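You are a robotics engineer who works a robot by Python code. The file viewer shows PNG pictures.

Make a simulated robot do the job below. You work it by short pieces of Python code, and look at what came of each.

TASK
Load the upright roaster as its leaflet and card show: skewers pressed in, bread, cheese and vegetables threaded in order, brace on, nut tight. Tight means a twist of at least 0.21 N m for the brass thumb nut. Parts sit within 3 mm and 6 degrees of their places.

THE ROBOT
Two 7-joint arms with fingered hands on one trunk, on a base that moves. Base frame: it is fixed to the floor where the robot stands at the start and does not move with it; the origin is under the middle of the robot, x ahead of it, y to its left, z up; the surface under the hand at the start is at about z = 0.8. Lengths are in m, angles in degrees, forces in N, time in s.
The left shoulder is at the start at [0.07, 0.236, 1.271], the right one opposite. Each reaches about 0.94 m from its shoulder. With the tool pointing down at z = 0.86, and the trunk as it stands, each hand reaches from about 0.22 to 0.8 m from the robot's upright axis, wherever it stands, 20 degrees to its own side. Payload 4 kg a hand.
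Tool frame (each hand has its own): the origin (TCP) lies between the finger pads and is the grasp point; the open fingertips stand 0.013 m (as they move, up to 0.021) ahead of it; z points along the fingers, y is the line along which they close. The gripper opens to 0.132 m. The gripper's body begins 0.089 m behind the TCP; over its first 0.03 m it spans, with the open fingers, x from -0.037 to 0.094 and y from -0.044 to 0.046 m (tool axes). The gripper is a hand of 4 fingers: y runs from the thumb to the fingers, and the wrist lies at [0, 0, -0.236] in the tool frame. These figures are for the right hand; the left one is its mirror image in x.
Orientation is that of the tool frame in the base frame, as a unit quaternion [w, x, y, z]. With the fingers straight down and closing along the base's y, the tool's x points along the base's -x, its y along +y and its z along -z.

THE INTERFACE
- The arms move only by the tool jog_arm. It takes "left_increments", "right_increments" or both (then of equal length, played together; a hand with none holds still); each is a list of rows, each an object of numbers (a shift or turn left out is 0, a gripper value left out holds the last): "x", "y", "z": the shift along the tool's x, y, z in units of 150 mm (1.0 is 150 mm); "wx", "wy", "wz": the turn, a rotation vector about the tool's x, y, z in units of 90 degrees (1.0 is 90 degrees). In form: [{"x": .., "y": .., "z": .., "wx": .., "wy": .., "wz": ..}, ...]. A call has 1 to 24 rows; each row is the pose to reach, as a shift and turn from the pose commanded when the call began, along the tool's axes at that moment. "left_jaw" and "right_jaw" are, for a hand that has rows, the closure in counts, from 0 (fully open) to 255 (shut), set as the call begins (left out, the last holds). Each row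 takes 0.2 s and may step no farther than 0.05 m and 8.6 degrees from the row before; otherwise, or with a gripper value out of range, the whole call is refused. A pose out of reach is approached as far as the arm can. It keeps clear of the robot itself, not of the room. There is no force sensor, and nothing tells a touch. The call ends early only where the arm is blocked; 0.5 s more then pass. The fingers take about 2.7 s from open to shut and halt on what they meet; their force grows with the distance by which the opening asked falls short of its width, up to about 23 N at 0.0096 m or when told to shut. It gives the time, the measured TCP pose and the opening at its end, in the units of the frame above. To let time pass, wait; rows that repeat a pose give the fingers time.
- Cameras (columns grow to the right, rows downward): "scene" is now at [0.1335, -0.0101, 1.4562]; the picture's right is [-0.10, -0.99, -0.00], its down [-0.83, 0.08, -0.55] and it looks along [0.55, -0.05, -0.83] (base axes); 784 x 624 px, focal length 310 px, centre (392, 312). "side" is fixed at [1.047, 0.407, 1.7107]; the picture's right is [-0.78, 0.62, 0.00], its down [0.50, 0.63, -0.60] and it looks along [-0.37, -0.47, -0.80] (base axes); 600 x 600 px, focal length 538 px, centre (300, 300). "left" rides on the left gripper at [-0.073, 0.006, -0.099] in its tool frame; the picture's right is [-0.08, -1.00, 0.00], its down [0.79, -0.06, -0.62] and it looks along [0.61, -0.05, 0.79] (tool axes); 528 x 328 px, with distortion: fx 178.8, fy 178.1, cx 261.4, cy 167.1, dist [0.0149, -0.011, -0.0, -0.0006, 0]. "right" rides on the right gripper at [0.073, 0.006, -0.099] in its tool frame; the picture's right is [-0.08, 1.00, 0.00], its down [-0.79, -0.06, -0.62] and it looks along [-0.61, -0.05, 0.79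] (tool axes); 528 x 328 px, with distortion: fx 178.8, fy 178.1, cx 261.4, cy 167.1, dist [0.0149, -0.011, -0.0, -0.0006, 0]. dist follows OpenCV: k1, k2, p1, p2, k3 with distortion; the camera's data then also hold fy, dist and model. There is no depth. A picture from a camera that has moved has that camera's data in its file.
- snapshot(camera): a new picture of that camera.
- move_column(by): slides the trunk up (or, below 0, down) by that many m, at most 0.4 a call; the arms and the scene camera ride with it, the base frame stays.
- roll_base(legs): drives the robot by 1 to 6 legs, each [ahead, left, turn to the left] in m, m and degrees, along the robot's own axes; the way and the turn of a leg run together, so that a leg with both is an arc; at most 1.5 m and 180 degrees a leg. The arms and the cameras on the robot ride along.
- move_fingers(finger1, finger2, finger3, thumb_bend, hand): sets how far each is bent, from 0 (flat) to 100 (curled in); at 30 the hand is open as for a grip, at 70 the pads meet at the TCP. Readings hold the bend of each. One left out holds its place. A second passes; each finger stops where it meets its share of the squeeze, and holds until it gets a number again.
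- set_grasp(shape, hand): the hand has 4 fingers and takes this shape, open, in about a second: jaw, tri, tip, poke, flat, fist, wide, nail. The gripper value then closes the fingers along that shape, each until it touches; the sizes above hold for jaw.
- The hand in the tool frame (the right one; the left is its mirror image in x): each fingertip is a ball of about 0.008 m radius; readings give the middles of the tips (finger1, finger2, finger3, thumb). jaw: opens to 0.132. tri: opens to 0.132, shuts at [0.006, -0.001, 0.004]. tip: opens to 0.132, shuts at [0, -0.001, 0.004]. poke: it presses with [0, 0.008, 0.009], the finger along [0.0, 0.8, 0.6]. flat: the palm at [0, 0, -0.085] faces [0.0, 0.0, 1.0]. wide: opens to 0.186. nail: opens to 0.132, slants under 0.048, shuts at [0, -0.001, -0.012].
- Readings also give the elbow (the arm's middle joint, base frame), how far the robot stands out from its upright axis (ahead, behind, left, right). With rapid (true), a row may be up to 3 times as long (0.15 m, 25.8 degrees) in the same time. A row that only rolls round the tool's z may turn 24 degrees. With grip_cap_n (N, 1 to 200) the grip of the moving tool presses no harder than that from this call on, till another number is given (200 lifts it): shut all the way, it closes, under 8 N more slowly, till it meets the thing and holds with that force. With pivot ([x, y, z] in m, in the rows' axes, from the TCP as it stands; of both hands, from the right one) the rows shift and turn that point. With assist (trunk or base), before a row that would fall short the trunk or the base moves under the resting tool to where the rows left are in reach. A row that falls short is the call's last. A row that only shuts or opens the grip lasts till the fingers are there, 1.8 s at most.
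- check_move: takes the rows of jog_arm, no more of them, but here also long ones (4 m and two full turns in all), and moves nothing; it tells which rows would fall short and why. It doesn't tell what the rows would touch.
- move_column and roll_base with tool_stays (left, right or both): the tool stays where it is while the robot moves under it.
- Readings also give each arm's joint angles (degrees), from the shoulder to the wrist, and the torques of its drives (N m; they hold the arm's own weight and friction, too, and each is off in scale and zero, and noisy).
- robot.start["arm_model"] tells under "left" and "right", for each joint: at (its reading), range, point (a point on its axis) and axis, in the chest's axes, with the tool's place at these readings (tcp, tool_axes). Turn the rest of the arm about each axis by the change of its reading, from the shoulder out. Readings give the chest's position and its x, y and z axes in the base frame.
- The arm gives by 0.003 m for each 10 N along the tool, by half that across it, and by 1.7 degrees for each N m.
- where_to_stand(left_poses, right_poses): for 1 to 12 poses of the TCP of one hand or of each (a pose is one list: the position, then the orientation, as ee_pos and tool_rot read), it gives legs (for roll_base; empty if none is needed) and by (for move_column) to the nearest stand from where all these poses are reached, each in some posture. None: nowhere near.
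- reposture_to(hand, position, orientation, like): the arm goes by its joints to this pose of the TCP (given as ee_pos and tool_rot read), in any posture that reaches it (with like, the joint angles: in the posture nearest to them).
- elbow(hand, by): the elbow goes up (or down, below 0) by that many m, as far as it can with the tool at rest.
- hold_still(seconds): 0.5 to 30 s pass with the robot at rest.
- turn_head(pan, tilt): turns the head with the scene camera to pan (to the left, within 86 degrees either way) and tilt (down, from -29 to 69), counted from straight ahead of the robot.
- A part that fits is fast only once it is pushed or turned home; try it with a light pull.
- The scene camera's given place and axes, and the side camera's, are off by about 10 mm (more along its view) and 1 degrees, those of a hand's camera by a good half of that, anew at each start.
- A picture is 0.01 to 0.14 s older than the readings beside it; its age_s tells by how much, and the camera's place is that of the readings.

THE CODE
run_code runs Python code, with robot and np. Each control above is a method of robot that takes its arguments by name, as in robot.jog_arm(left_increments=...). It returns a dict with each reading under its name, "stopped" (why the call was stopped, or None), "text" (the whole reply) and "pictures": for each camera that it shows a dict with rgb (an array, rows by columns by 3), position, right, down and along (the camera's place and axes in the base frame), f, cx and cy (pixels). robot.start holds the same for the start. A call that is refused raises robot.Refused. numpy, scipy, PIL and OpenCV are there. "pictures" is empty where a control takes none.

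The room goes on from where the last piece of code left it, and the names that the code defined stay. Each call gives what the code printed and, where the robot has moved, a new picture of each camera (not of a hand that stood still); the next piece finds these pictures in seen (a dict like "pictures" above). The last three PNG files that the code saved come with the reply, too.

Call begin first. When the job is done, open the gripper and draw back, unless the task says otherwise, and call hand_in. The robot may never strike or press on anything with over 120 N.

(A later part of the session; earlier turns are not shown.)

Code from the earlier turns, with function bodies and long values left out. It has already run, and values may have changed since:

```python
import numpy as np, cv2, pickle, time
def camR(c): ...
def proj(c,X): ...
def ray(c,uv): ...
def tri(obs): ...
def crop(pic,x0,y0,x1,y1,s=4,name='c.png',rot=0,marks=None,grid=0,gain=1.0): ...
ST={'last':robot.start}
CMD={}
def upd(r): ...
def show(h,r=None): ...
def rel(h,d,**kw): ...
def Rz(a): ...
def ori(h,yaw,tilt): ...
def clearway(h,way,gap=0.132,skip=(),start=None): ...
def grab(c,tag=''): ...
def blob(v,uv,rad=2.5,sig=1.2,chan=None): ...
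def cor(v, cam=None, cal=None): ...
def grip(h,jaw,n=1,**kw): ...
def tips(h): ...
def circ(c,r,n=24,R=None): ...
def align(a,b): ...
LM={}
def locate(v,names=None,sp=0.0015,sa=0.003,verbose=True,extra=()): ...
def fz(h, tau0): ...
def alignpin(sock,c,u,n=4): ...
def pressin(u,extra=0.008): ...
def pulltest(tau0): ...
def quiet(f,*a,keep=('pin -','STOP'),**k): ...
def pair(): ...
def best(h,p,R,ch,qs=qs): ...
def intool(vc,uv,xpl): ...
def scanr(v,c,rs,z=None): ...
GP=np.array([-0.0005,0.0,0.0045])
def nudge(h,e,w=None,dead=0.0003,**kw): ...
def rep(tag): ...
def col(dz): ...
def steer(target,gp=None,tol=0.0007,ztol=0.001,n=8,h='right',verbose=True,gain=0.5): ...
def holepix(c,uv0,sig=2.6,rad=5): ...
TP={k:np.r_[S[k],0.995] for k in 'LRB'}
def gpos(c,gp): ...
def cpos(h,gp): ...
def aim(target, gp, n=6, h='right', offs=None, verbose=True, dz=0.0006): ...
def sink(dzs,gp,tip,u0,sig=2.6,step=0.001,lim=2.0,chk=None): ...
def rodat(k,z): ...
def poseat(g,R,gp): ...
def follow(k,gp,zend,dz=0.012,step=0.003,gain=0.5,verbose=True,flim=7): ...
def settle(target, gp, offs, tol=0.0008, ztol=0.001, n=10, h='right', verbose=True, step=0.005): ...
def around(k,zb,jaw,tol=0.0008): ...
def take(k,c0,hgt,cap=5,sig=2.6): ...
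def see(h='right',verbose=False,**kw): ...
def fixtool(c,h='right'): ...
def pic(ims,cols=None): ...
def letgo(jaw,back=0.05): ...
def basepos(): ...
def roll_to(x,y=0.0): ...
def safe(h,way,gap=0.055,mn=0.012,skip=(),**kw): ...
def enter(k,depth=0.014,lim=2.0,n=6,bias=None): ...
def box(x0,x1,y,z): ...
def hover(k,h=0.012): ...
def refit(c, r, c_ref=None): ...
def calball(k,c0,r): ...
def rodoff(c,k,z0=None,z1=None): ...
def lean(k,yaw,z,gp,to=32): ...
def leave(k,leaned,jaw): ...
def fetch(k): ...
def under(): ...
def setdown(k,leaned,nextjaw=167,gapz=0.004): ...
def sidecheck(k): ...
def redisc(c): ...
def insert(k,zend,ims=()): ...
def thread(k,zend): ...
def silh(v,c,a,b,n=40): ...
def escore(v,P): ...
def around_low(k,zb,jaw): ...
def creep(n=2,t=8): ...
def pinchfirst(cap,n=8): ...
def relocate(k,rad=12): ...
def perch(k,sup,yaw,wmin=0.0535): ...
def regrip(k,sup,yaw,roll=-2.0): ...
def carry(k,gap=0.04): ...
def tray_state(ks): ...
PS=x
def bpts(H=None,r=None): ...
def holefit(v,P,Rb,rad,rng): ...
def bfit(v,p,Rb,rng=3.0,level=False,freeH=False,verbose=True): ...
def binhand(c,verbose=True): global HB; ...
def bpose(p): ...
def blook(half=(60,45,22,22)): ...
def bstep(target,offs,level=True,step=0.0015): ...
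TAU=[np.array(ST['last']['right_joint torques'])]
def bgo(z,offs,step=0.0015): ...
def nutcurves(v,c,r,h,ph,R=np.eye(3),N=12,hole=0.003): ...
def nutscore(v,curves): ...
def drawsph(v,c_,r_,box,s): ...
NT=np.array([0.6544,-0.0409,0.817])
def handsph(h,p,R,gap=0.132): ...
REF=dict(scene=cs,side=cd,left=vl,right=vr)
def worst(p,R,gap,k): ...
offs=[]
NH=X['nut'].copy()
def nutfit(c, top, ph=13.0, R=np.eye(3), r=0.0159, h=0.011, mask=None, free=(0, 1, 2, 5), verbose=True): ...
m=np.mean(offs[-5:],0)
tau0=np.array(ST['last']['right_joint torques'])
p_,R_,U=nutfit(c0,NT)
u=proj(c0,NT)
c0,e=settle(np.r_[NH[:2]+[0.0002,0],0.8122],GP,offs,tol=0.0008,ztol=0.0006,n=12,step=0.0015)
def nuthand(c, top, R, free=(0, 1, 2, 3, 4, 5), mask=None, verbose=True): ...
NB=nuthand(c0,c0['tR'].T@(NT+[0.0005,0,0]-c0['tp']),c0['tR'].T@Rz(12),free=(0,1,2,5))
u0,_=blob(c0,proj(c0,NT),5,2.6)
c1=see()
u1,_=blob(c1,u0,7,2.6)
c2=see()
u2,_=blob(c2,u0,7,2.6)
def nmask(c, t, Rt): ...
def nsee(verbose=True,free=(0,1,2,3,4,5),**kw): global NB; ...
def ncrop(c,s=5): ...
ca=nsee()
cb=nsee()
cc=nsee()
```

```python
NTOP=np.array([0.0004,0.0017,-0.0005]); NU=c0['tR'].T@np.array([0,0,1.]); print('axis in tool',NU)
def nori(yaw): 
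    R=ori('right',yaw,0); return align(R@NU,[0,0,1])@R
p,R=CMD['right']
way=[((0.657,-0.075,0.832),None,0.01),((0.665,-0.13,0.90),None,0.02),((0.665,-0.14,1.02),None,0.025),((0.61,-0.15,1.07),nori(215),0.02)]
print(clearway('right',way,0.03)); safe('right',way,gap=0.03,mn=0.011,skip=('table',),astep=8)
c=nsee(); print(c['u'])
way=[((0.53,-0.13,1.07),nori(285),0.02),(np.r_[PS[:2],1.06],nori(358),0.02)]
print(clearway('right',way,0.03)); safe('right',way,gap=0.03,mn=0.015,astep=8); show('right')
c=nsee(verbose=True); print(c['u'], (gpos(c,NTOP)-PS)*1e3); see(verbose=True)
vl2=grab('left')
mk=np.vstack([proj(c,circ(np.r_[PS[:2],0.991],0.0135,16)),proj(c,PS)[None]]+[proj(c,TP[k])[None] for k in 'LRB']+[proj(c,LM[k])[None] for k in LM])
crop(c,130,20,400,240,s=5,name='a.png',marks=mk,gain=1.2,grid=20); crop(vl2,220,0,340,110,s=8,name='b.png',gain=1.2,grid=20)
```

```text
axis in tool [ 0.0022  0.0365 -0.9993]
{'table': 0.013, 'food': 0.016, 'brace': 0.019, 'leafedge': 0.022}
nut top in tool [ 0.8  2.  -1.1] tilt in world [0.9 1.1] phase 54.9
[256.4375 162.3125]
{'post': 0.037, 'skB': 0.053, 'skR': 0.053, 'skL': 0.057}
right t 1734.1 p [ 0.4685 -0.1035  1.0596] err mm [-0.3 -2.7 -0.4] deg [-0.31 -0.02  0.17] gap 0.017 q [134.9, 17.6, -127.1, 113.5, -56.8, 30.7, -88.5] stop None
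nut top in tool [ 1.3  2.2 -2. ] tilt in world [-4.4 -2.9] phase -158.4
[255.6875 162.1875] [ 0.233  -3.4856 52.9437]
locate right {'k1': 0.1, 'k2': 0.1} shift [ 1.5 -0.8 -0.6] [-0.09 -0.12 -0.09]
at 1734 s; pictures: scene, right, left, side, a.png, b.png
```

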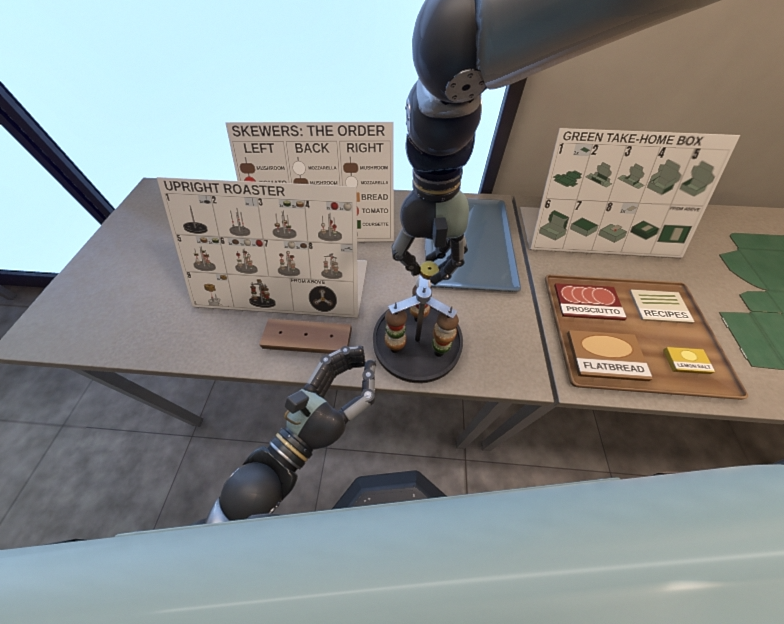

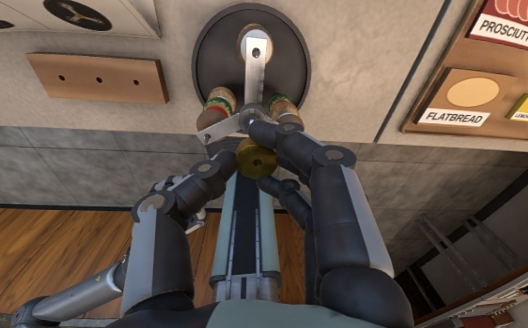

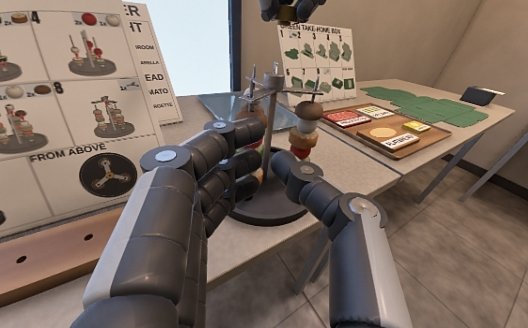

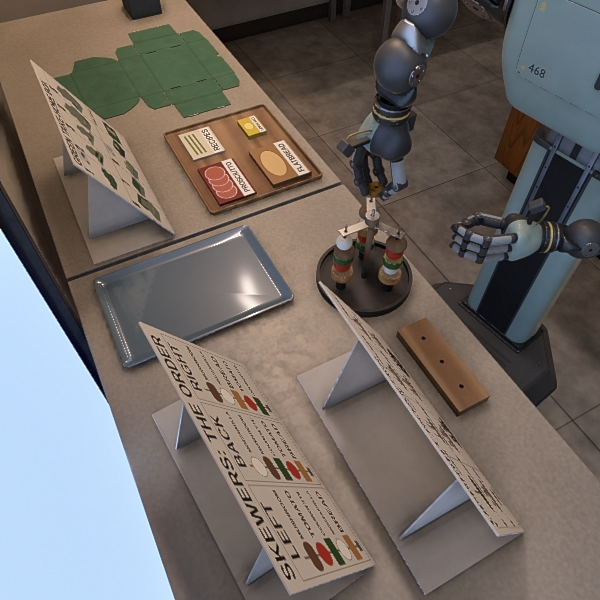

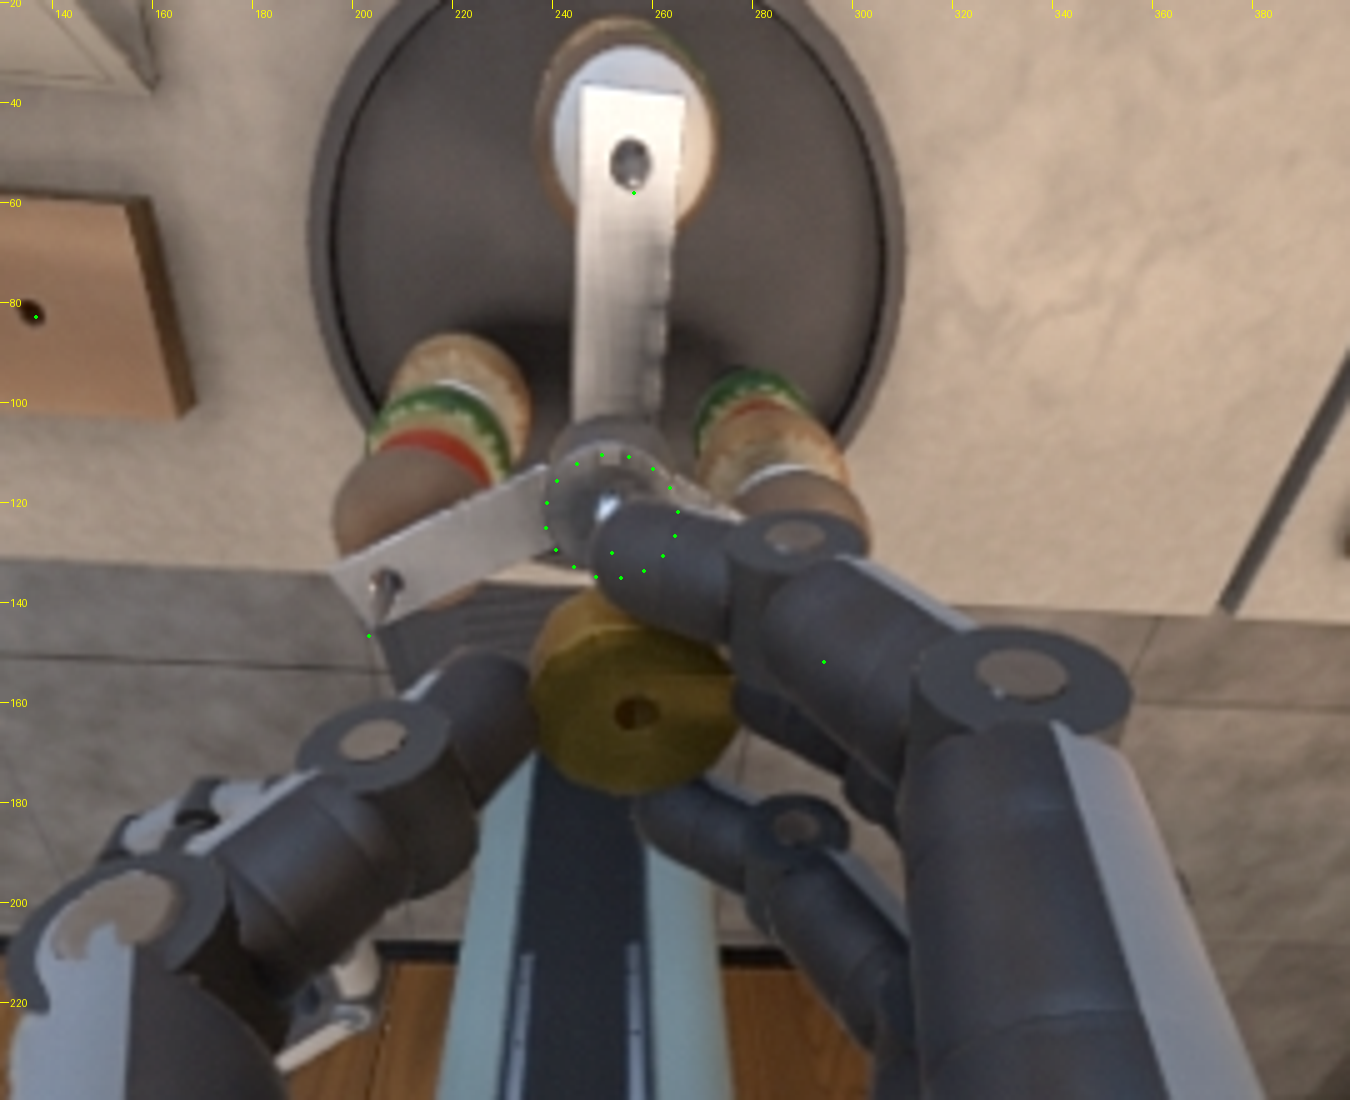

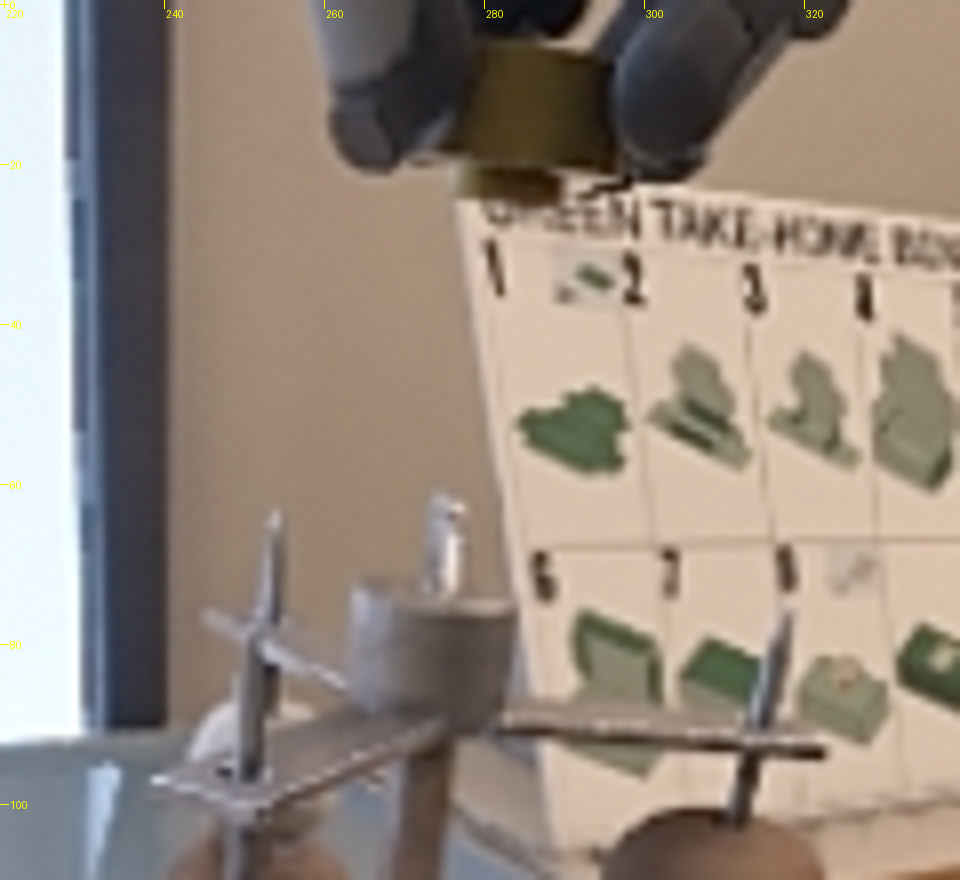

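```python
NH_=0.016; NBOT=NTOP-NU*NH_; print(NBOT)
offs=[]; c,e=settle(PS+[0,0,0.020],NBOT,offs,tol=0.001,ztol=0.002,n=3,step=0.008)
c,e=settle(PS+[0,0,0.008],NBOT,offs,tol=0.0008,ztol=0.001,n=6,step=0.004); print(np.array(offs)*1e3)
def allviews():
    return dict(left=cor(grab('left')),scene=locate(cor(grab('scene')),verbose=False),side=locate(cor(grab('side')),verbose=False))
A=allviews(); A['right']=c; g=gpos(c,NBOT); gt=gpos(c,NTOP); print('bot-stud',(g-PS)*1e3)
mk=np.vstack([[PS,g,gt],circ(gt,0.016,12),circ(np.r_[PS[:2],0.991],0.0135,12)]+[TP[k] for k in 'LRB'])
ims=[]
for k,hf in (('left',35),('scene',22),('side',22),('right',70)):
    v=A[k]; u=proj(v,PS+[0,0,0.005]); ims.append(crop(v,u[0]-hf,u[1]-hf,u[0]+hf,u[1]+hf,s=350/hf,name=None,marks=proj(v,mk),gain=1.4,grid=10))
pic(ims,2)
```

```text
[0.0004 0.0011 0.0155]
settle 2 [[0.3, -3.6, 16.9], [-0.7, 0.3, -0.3]]
settle 7 [[2.0, 0.5, 0.1], [0.9, 1.7, -1.1], [1.6, 0.6, 1.0]]
[[-0.0711 -1.9115 -1.3339]
 [-0.6835 -1.6428 -1.66  ]
 [-1.1415 -3.4963 -0.2917]
 [-2.0703 -1.1161 -2.1754]
 [-2.5689 -1.7558 -1.6573]
 [-0.7926 -1.4866 -2.7823]
 [ 0.6803 -1.3138 -1.8438]
 [ 0.0327 -0.0111 -2.8343]
 [ 0.7619 -0.3149 -1.4414]]
bot-stud [1.5695 0.5599 8.9815]
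at 1739 s; pictures: scene, right, side, p57.png
```

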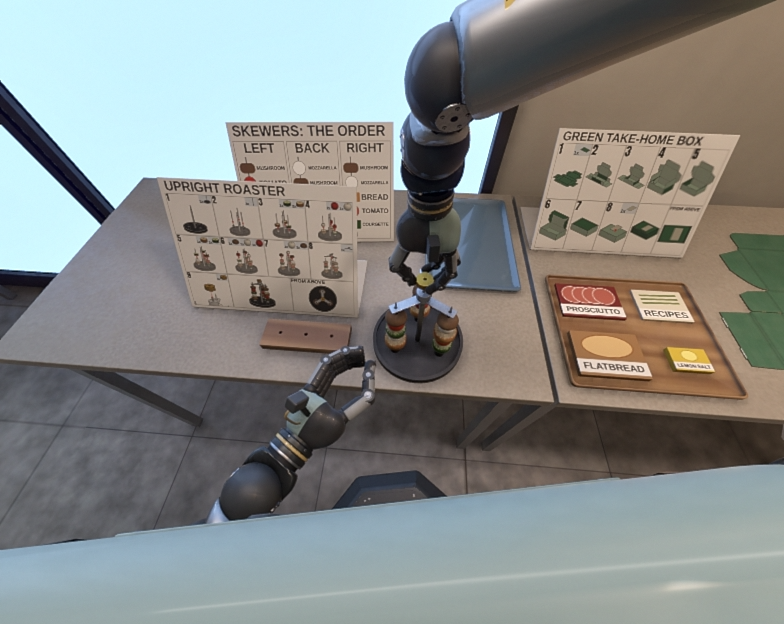

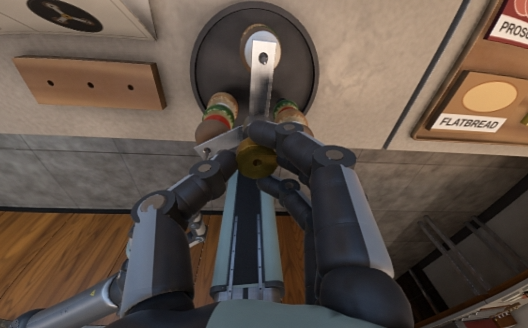

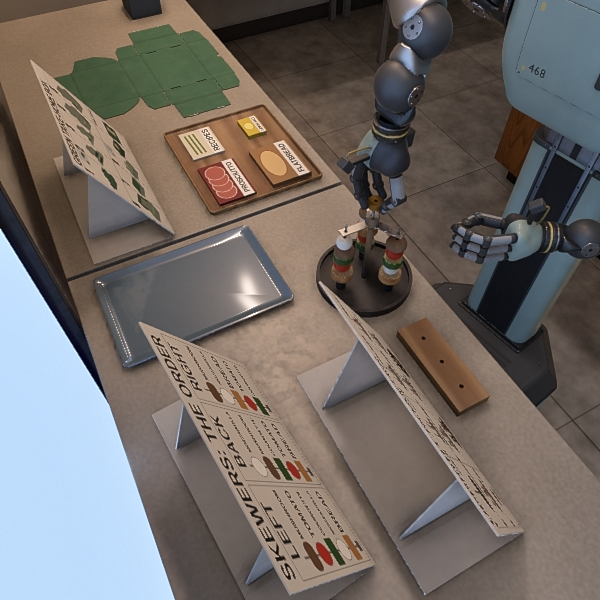

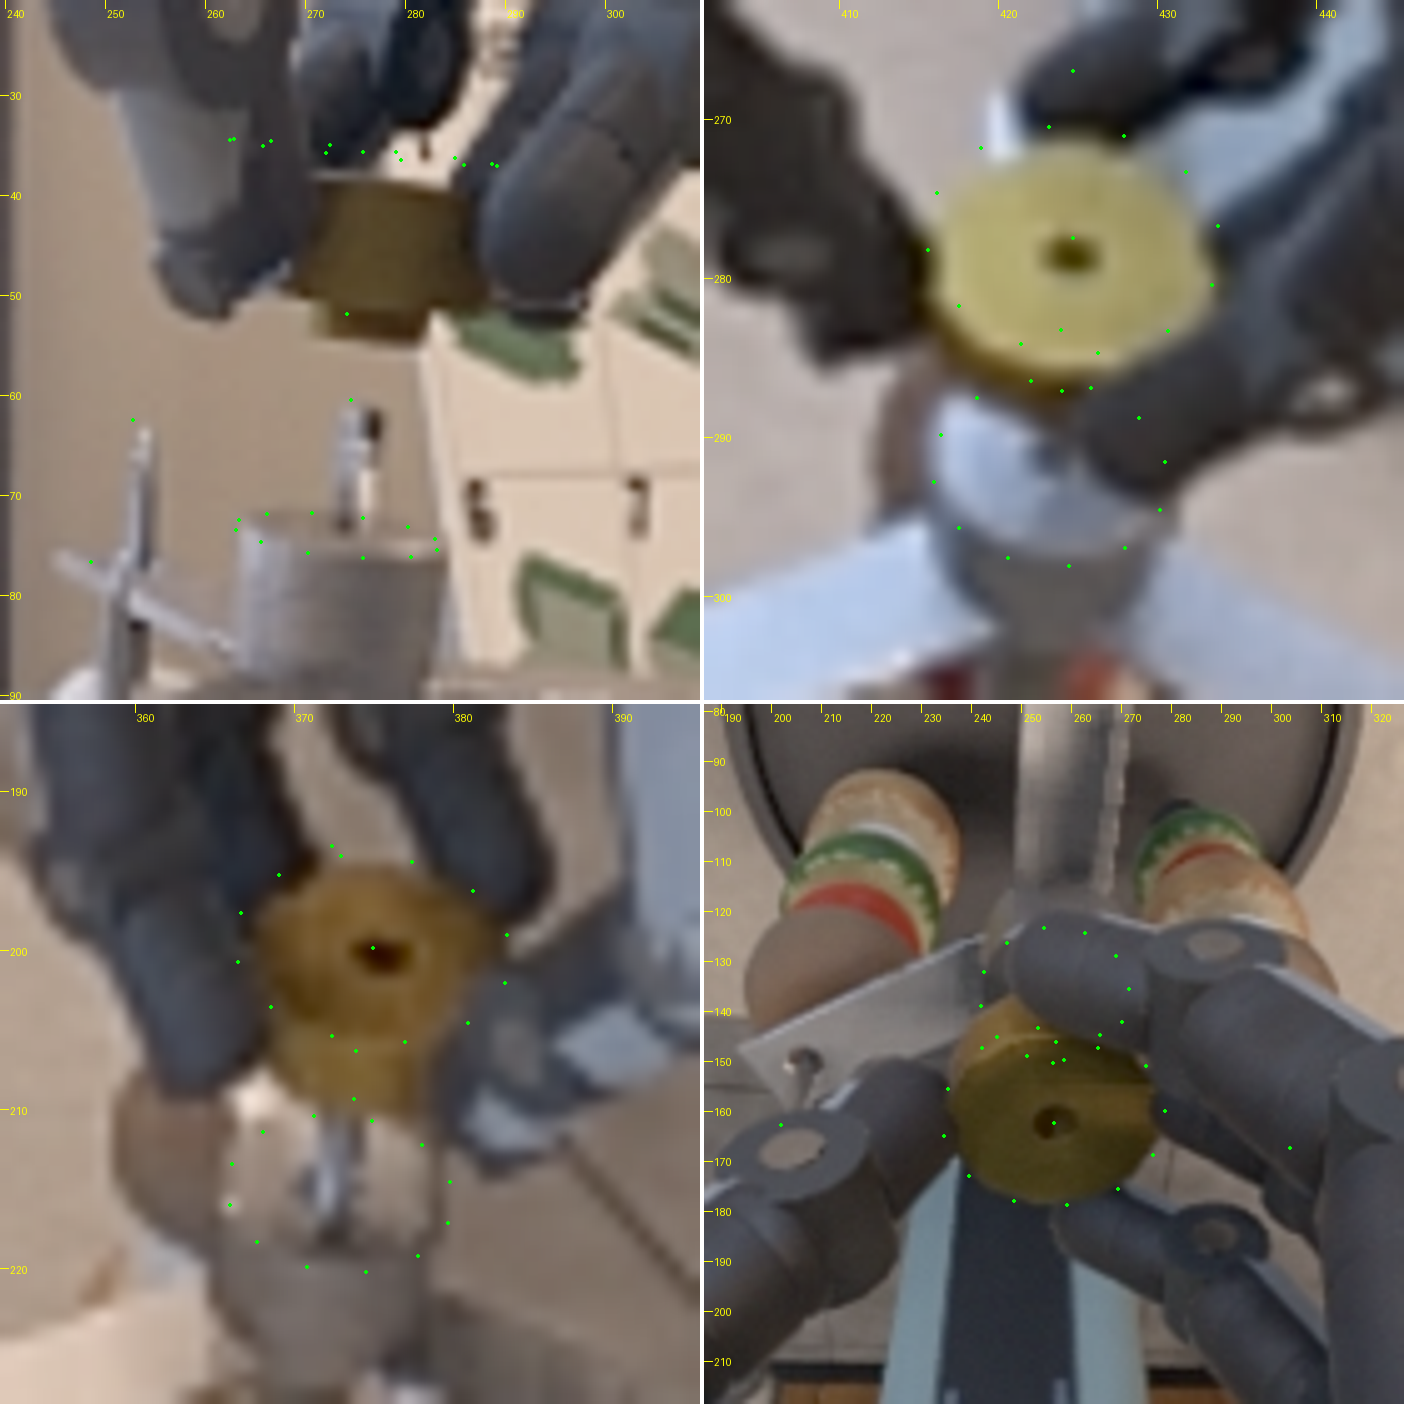

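```python
def rotfix(v,P,uv):
    # turn the camera so that P falls on uv
    a=ray(v,uv); b=P-v['position']; D=align(a,b); c=dict(v); R2=D@camR(v); c['right'],c['down'],c['along']=R2.T; return c
def nut3(A,guess,verbose=True):
    ob=[]
    for k in ('scene','side'):
        u,s=blob(A[k],proj(A[k],guess),2.5,1.1)
        if u is not None and s>0.05: ob.append((A[k],u))
    if len(ob)<2: return None
    P,res=tri(ob)
    if verbose: print('nut top - stud',((P-PS)*1e3).round(1),res)
    return P
P=nut3(A,gt); print('right cam says',((gt-PS)*1e3).round(1))
L=A['left']; print('left cam',L['position'],'mm/px',((PS-L['position'])@L['along'])/L['f']*1e3)
def prof(v,y0,y1,x0,x1): return v['rgb'][y0:y1,x0:x1].astype(float).mean(0)
np.set_printoptions(linewidth=220)
print(np.arange(268,284)); print(prof(L,64,68,268,284).T.round(0)); print('collar'); print(np.arange(266,286)); print(prof(L,52,55,266,286).T.round(0))
print('axis px',proj(L,PS+np.outer([-0.1,-0.05,-0.02,0,0.007,0.023],[0,0,1])))
ims=[]
for k,hf in (('scene',14),('side',14)):
    v=REF[k]; u=proj(v,PS); ims.append(crop(v,u[0]-hf,u[1]-hf,u[0]+hf,u[1]+hf,s=16,name=None,marks=proj(v,[PS,PS-[0,0,0.0153]]),gain=1.2,grid=5))
u=proj(L,PS); ims.append(crop(L,u[0]-14,u[1]-14,u[0]+14,u[1]+14,s=16,name=None,gain=1.2,grid=5))
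ims.append(crop(L,240,50,310,190,s=3.2,name=None,marks=proj(L,PS+np.outer(np.linspace(-0.19,0,20),[0,0,1])),gain=1.2))
pic(ims,4)
```

```text
nut top - stud [ 0.3  1.  23.3] [[0.0, -0.0], [0.0, 0.0]]
right cam says [ 1.6  0.7 25. ]
left cam [0.2862 0.0857 1.0376] mm/px 1.2602430101555928
[268 269 270 271 272 273 274 275 276 277 278 279 280 281 282 283]
[[139. 139. 140. 140. 136. 132. 131. 140. 126.  82. 119. 141. 140. 138. 135. 185.]
 [116. 116. 116. 117. 117. 121. 126. 135. 117.  67. 100. 119. 117. 116. 115. 165.]
 [ 97.  96.  96.  98. 103. 118. 133. 142. 115.  59.  86. 101.  97.  97. 100. 150.]]
collar
[266 267 268 269 270 271 272 273 274 275 276 277 278 279 280 281 282 283 284 285]
[[142. 143. 141. 142. 136. 111.  90.  63.  56.  49.  45.  43.  39.  37.  39.  40.  69. 183. 157.  97.]
 [119. 120. 119. 122. 118.  94.  74.  46.  38.  32.  28.  27.  24.  23.  24.  24.  51. 164. 142.  90.]
 [ 99.  99.  99. 101.  94.  67.  47.  22.  17.  13.  12.  12.   9.   8.  10.   8.  35. 145. 122.  69.]]
axis px [[267.0205 132.4445]
 [270.3448 100.8489]
 [272.7552  77.9036]
 [274.582   60.4917]
 [275.269   53.9373]
 [276.9424  37.9588]]
at 1739 s; pictures: p58.png
```

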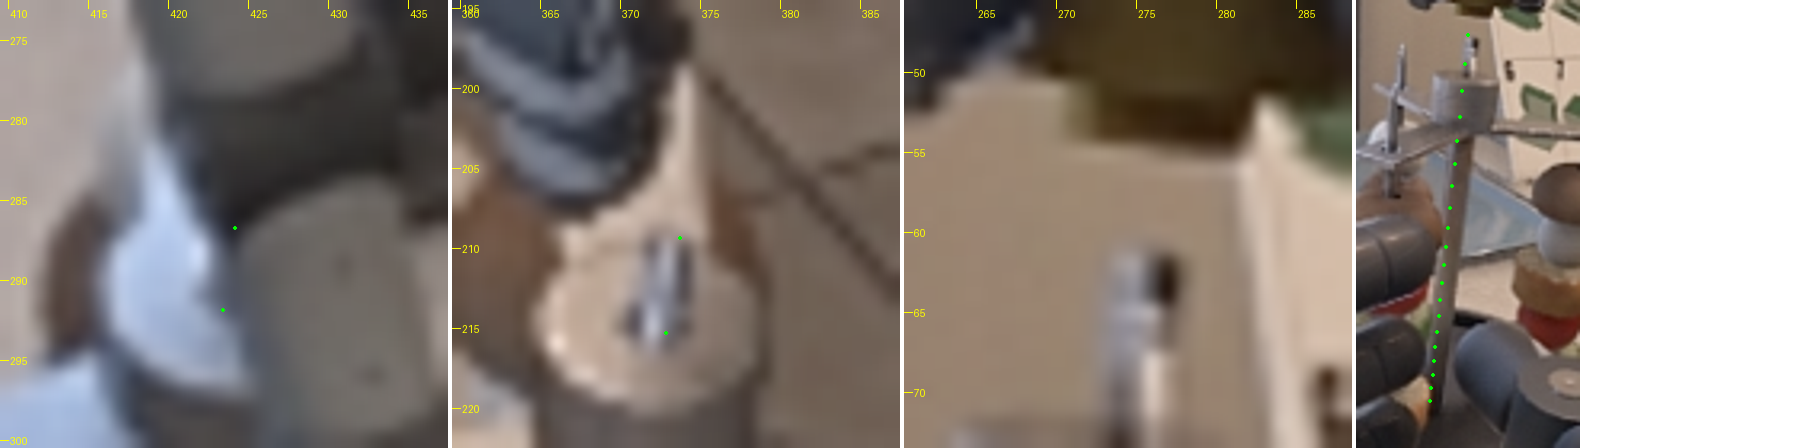

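```python
SX=PS+[0.00155,-0.00015,0]
LREF=A['left']
def collar(L):
    # collar centre and stud centre in the left picture
    return None
def nmeas():
    A=dict(scene=locate(cor(grab('scene')),verbose=False),side=locate(cor(grab('side')),verbose=False))
    guess=cpos('right',NTOP)+(np.mean(NO[-4:],0) if NO else 0); P=None
    P=nut3(A,guess,False)
    if P is not None: NO.append(P-cpos('right',NTOP))
    return P,A
NO=[P-cpos('right',NTOP)]; print(NO)
NZ=[]
def ngo(z,step=0.0015,n=5,show_=True):
    m=np.mean(NO[-n:],0)
    if NZ: m[2]=NZ[0]
    rel('right',SX+[0,0,z+0.0163]-m-cpos('right',NTOP),step=step,verbose=False); P,A=nmeas(); F=fz('right',TAU[0])
    if show_: print('z cmd',round(z*1e3,1),'nut-stud',None if P is None else ((P-SX-[0,0,0.0163])*1e3).round(1),'F',F,'t',ST['last']['time_s'])
    return P,A,F
TAU=[np.array(ST['last']['right_joint torques'])]
for z in (0.0065,0.006,0.0055,0.005,0.0045,0.004): P,A,F=ngo(z)
print(np.array(NO)*1e3); L=cor(grab('left')); c=nsee(); print(c['u'],(gpos(c,NBOT)-PS)*1e3)
def lcrop(L,hf=24,s=10): return crop(L,276-hf,56-hf,276+hf,56+hf,s=s,name=None,gain=1.4,grid=10,marks=proj(L,PS+np.outer(np.linspace(-0.015,0.025,9),[0,0,1]))+[1.1,0])
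pic([lcrop(L),crop(A['side'],360,190,388,222,s=15,name=None,gain=1.4,grid=10),ncrop(c)])
```

```text
[array([-0.0005,  0.0001, -0.0031])]
z cmd 6.5 nut-stud [ 0.4 -1.2  6.5] F [-0.3  0.2  0.2] t 1740.0
z cmd 6.0 nut-stud [ 0.7 -1.6  6.3] F [-1.5 -0.4  0.1] t 1740.4
z cmd 5.5 nut-stud [-0.9  0.3  6.6] F [-1.  -0.9  1.8] t 1740.8
z cmd 5.0 nut-stud [-2.   0.8  5.3] F [-2.8 -0.4  2.8] t 1741.4
z cmd 4.5 nut-stud [-0.2 -0.5  4.3] F [-1.4 -0.4  2.3] t 1741.9
z cmd 4.0 nut-stud [-0.5 -0.2  4.4] F [-0.9 -0.2  1.6] t 1742.3
[[-0.5393  0.1014 -3.0901]
 [-0.1367 -1.1053 -3.0718]
 [ 0.312  -2.1505 -2.737 ]
 [-0.9777 -0.7652 -1.8657]
 [-2.288  -0.225  -2.3524]
 [-0.8829 -1.36   -2.7777]
 [-1.2586 -1.3521 -2.1551]]
nut top in tool [ 1.   2.2 -1.7] tilt in world [-3.4 -3.5] phase -157.8
[255.6875 161.6875] [ 0.1769 -0.3074  5.1843]
at 1742 s; pictures: scene, right, side, p59.png
```

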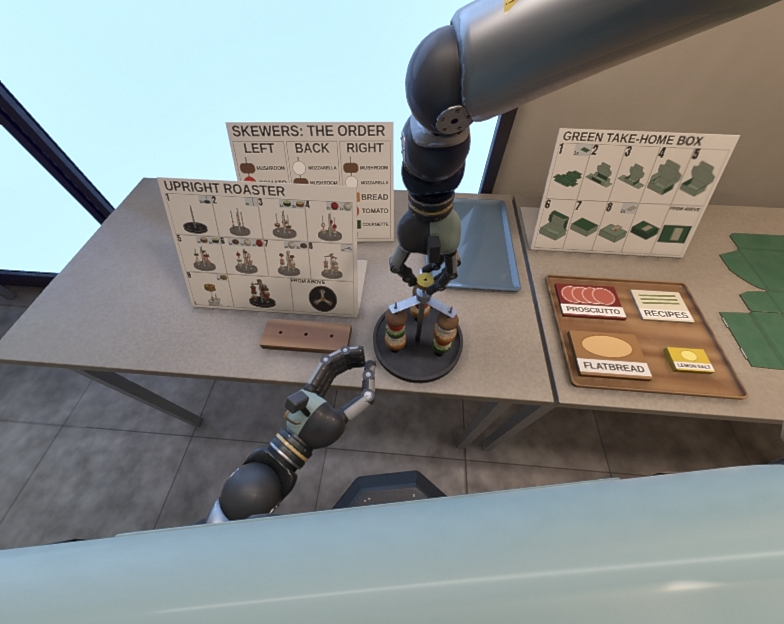

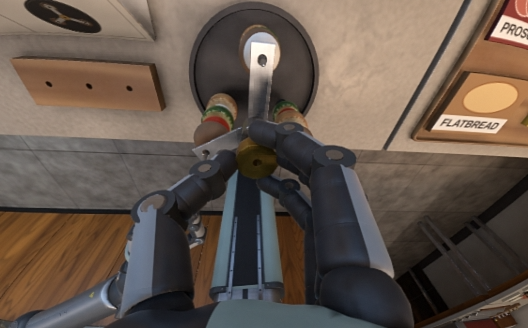

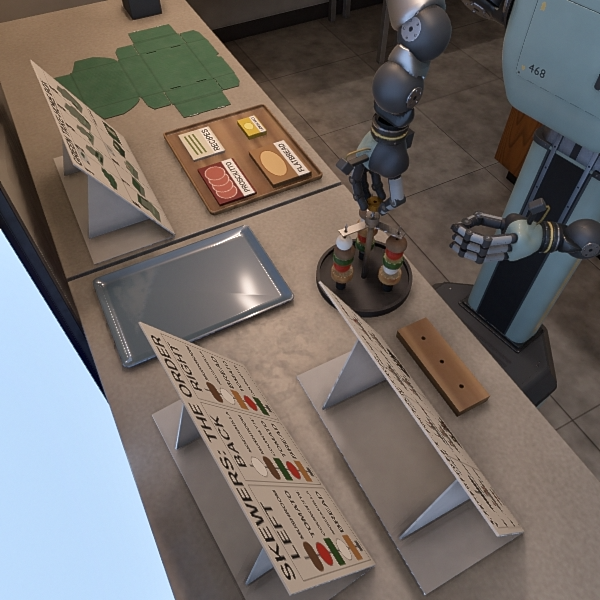

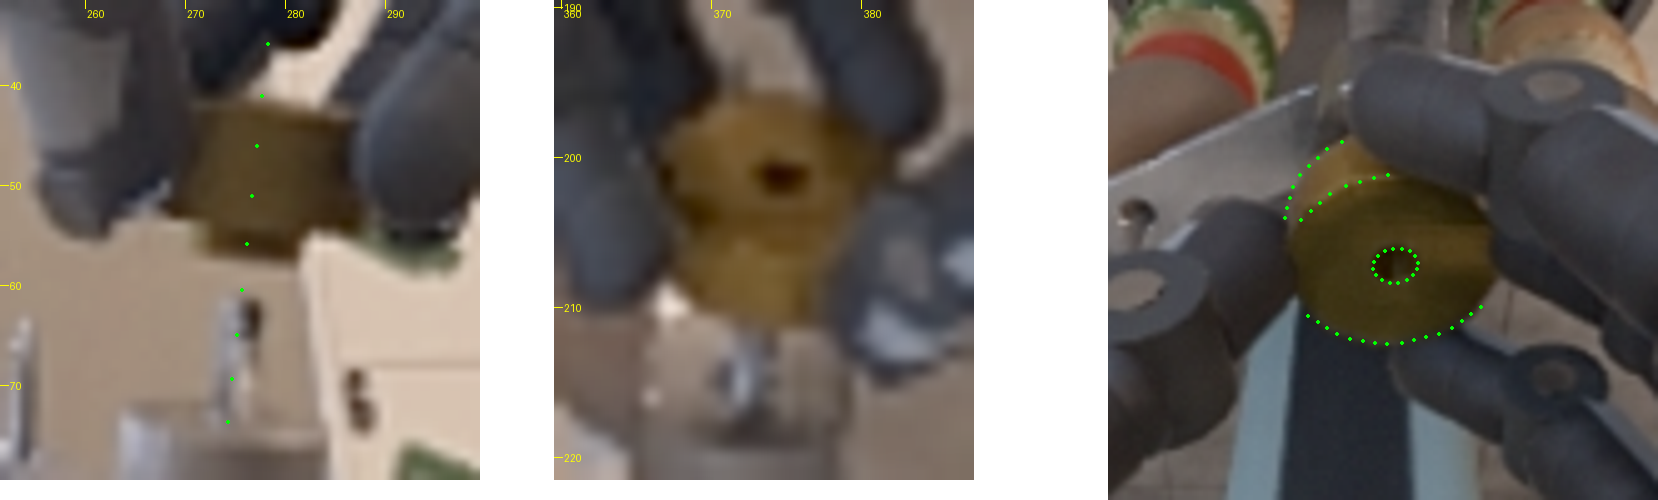

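```python
TAU[0]=np.array(ST['last']['right_joint torques']); NZ[:]=[np.mean(NO[-5:],0)[2]]; ims=[]
for z in (0.0025,0.001,-0.0002,-0.0014,-0.0026,-0.0038,-0.005):
    P,A,F=ngo(z,n=7); L=cor(grab('left')); ims.append(lcrop(L,20,10))
    if F[2]>3.0 or P is None or (P[2]-SX[2]-0.0163)-z>0.0022: break
c=nsee(); print(c['u']); tips('right'); ims.append(ncrop(c,4)); pic(ims,4)
```

```text
z cmd 2.5 nut-stud [-0.2 -1.   2.1] F [ 0.7  0.5 -1.2] t 1743.0
z cmd 1.0 nut-stud [ 0.  -0.7  1.4] F [-1.  -0.2  0.7] t 1743.5
z cmd -0.2 nut-stud [ 0.3 -0.2 -0. ] F [-0.3 -0.7  0.2] t 1744.1
z cmd -1.4 nut-stud [ 0.  -1.2 -0.7] F [ 0.4  0.4 -0.5] t 1744.6
z cmd -2.6 nut-stud [ 0.1 -0.7 -2.2] F [-0.7 -0.7 -0.2] t 1745.2
z cmd -3.8 nut-stud [ 0.2 -0.6 -3.4] F [-0.9 -2.3  2. ] t 1745.8
z cmd -5.0 nut-stud [-0.2 -0.2 -5.3] F [ 0.7 -2.9 -1. ] t 1746.4
nut top in tool [ 0.3  2.9 -0.5] tilt in world [-0.9 -3. ] phase -154.2
[257.1875 161.5625]
right gap 0.0167 bend [72.0, 61.0, 71.0, 62.0] tips [[23.0, 5.0, 4.5], [0.0, 22.1, 5.6], [-22.9, 6.1, 4.1], [0.1, -19.9, 2.5]]
at 1746 s; pictures: scene, right, left, side, p60.png
```

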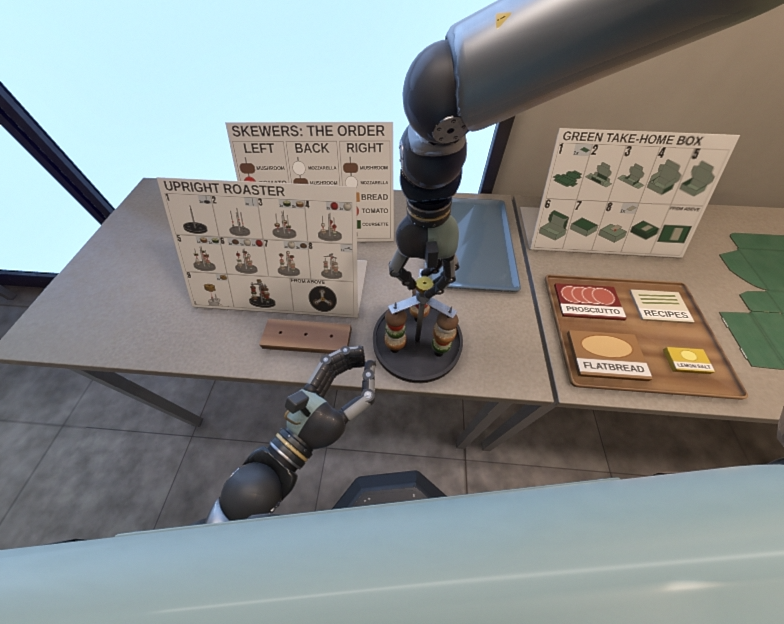

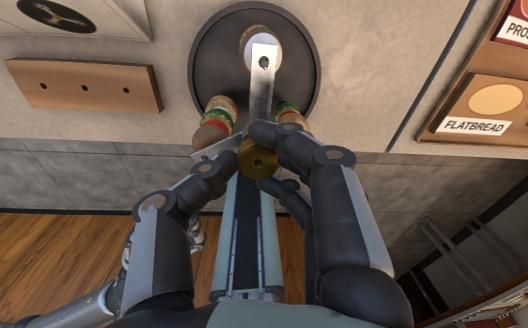

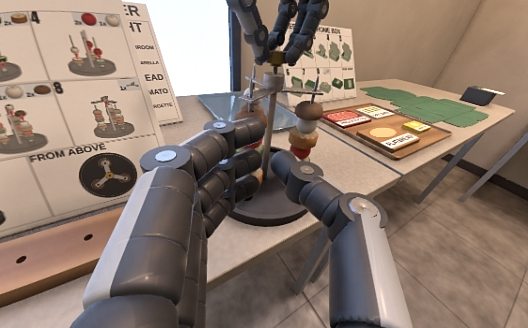

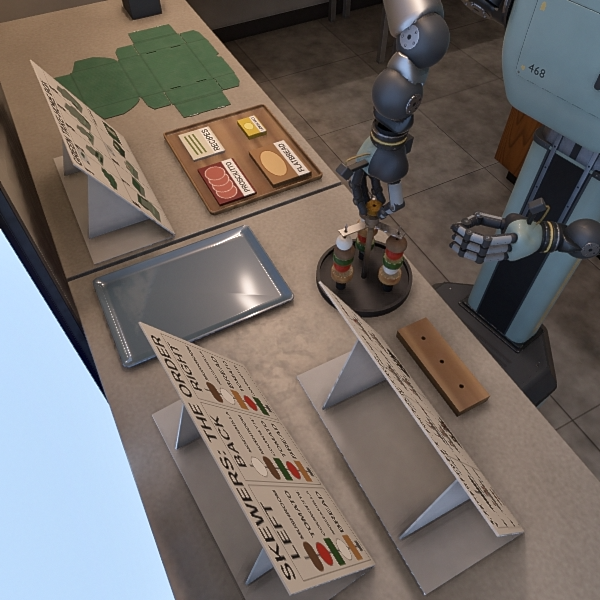

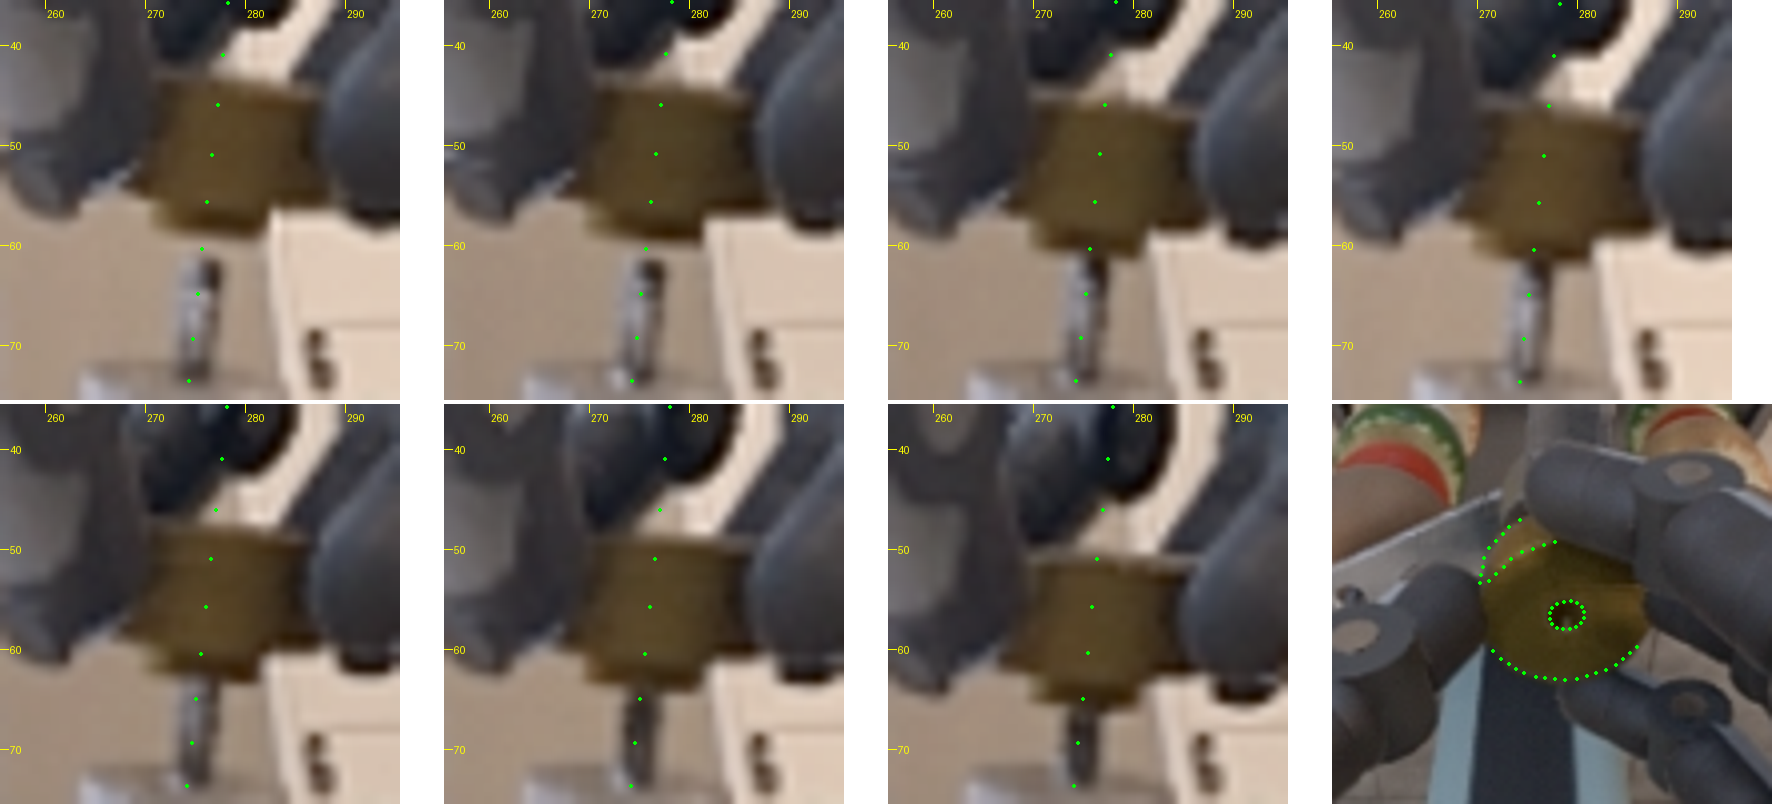

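```python
ims=[]; rel('right',[0,-0.0007,0],verbose=False)
for i in range(6):
    rel('right',[0,0,-0.0012],step=0.0015,verbose=False); P,A=nmeas(); F=fz('right',TAU[0]); z=cpos('right',NTOP)[2]+NZ[0]-SX[2]-0.0163
    print('z cmd',round(z*1e3,1),'nut-stud',None if P is None else ((P-SX-[0,0,0.0163])*1e3).round(1),'F',F,'t7',ST['last']['right_joint torques'][6])
    L=cor(grab('left')); ims.append(lcrop(L,20,10))
    if F[2]>3.0 or P is None or (P[2]-SX[2]-0.0163)-z>0.002: break
c=nsee(); print(c['u']); tips('right'); ims.append(ncrop(c,4)); pic(ims,4)
```

```text
z cmd -6.2 nut-stud [ 0.1  0.  -5.7] F [-1.2 -1.4 -0. ] t7 -0.11
z cmd -7.4 nut-stud [ 0.4  0.  -6.9] F [-0.3 -2.5  0.7] t7 -0.06
z cmd -8.6 nut-stud [ -0.7  -0.7 -10.1] F [-0.8 -0.9 -2.5] t7 -0.01
z cmd -9.8 nut-stud [ -1.1  -0.8 -10.4] F [-1.  -2.2  0.4] t7 -0.02
z cmd -11.0 nut-stud [ -0.8  -1.  -10.6] F [-2.  -2.7  3.3] t7 -0.07
nut top in tool [ 0.1  3.1 -0.8] tilt in world [-1.8 -3.8] phase -154.3
[257.4375 161.4375]
right gap 0.0153 bend [72.0, 61.0, 71.0, 63.0] tips [[23.0, 5.0, 4.5], [0.0, 22.1, 5.6], [-22.9, 6.1, 4.1], [0.2, -21.1, 3.9]]
at 1749 s; pictures: scene, right, left, side, p61.png
```

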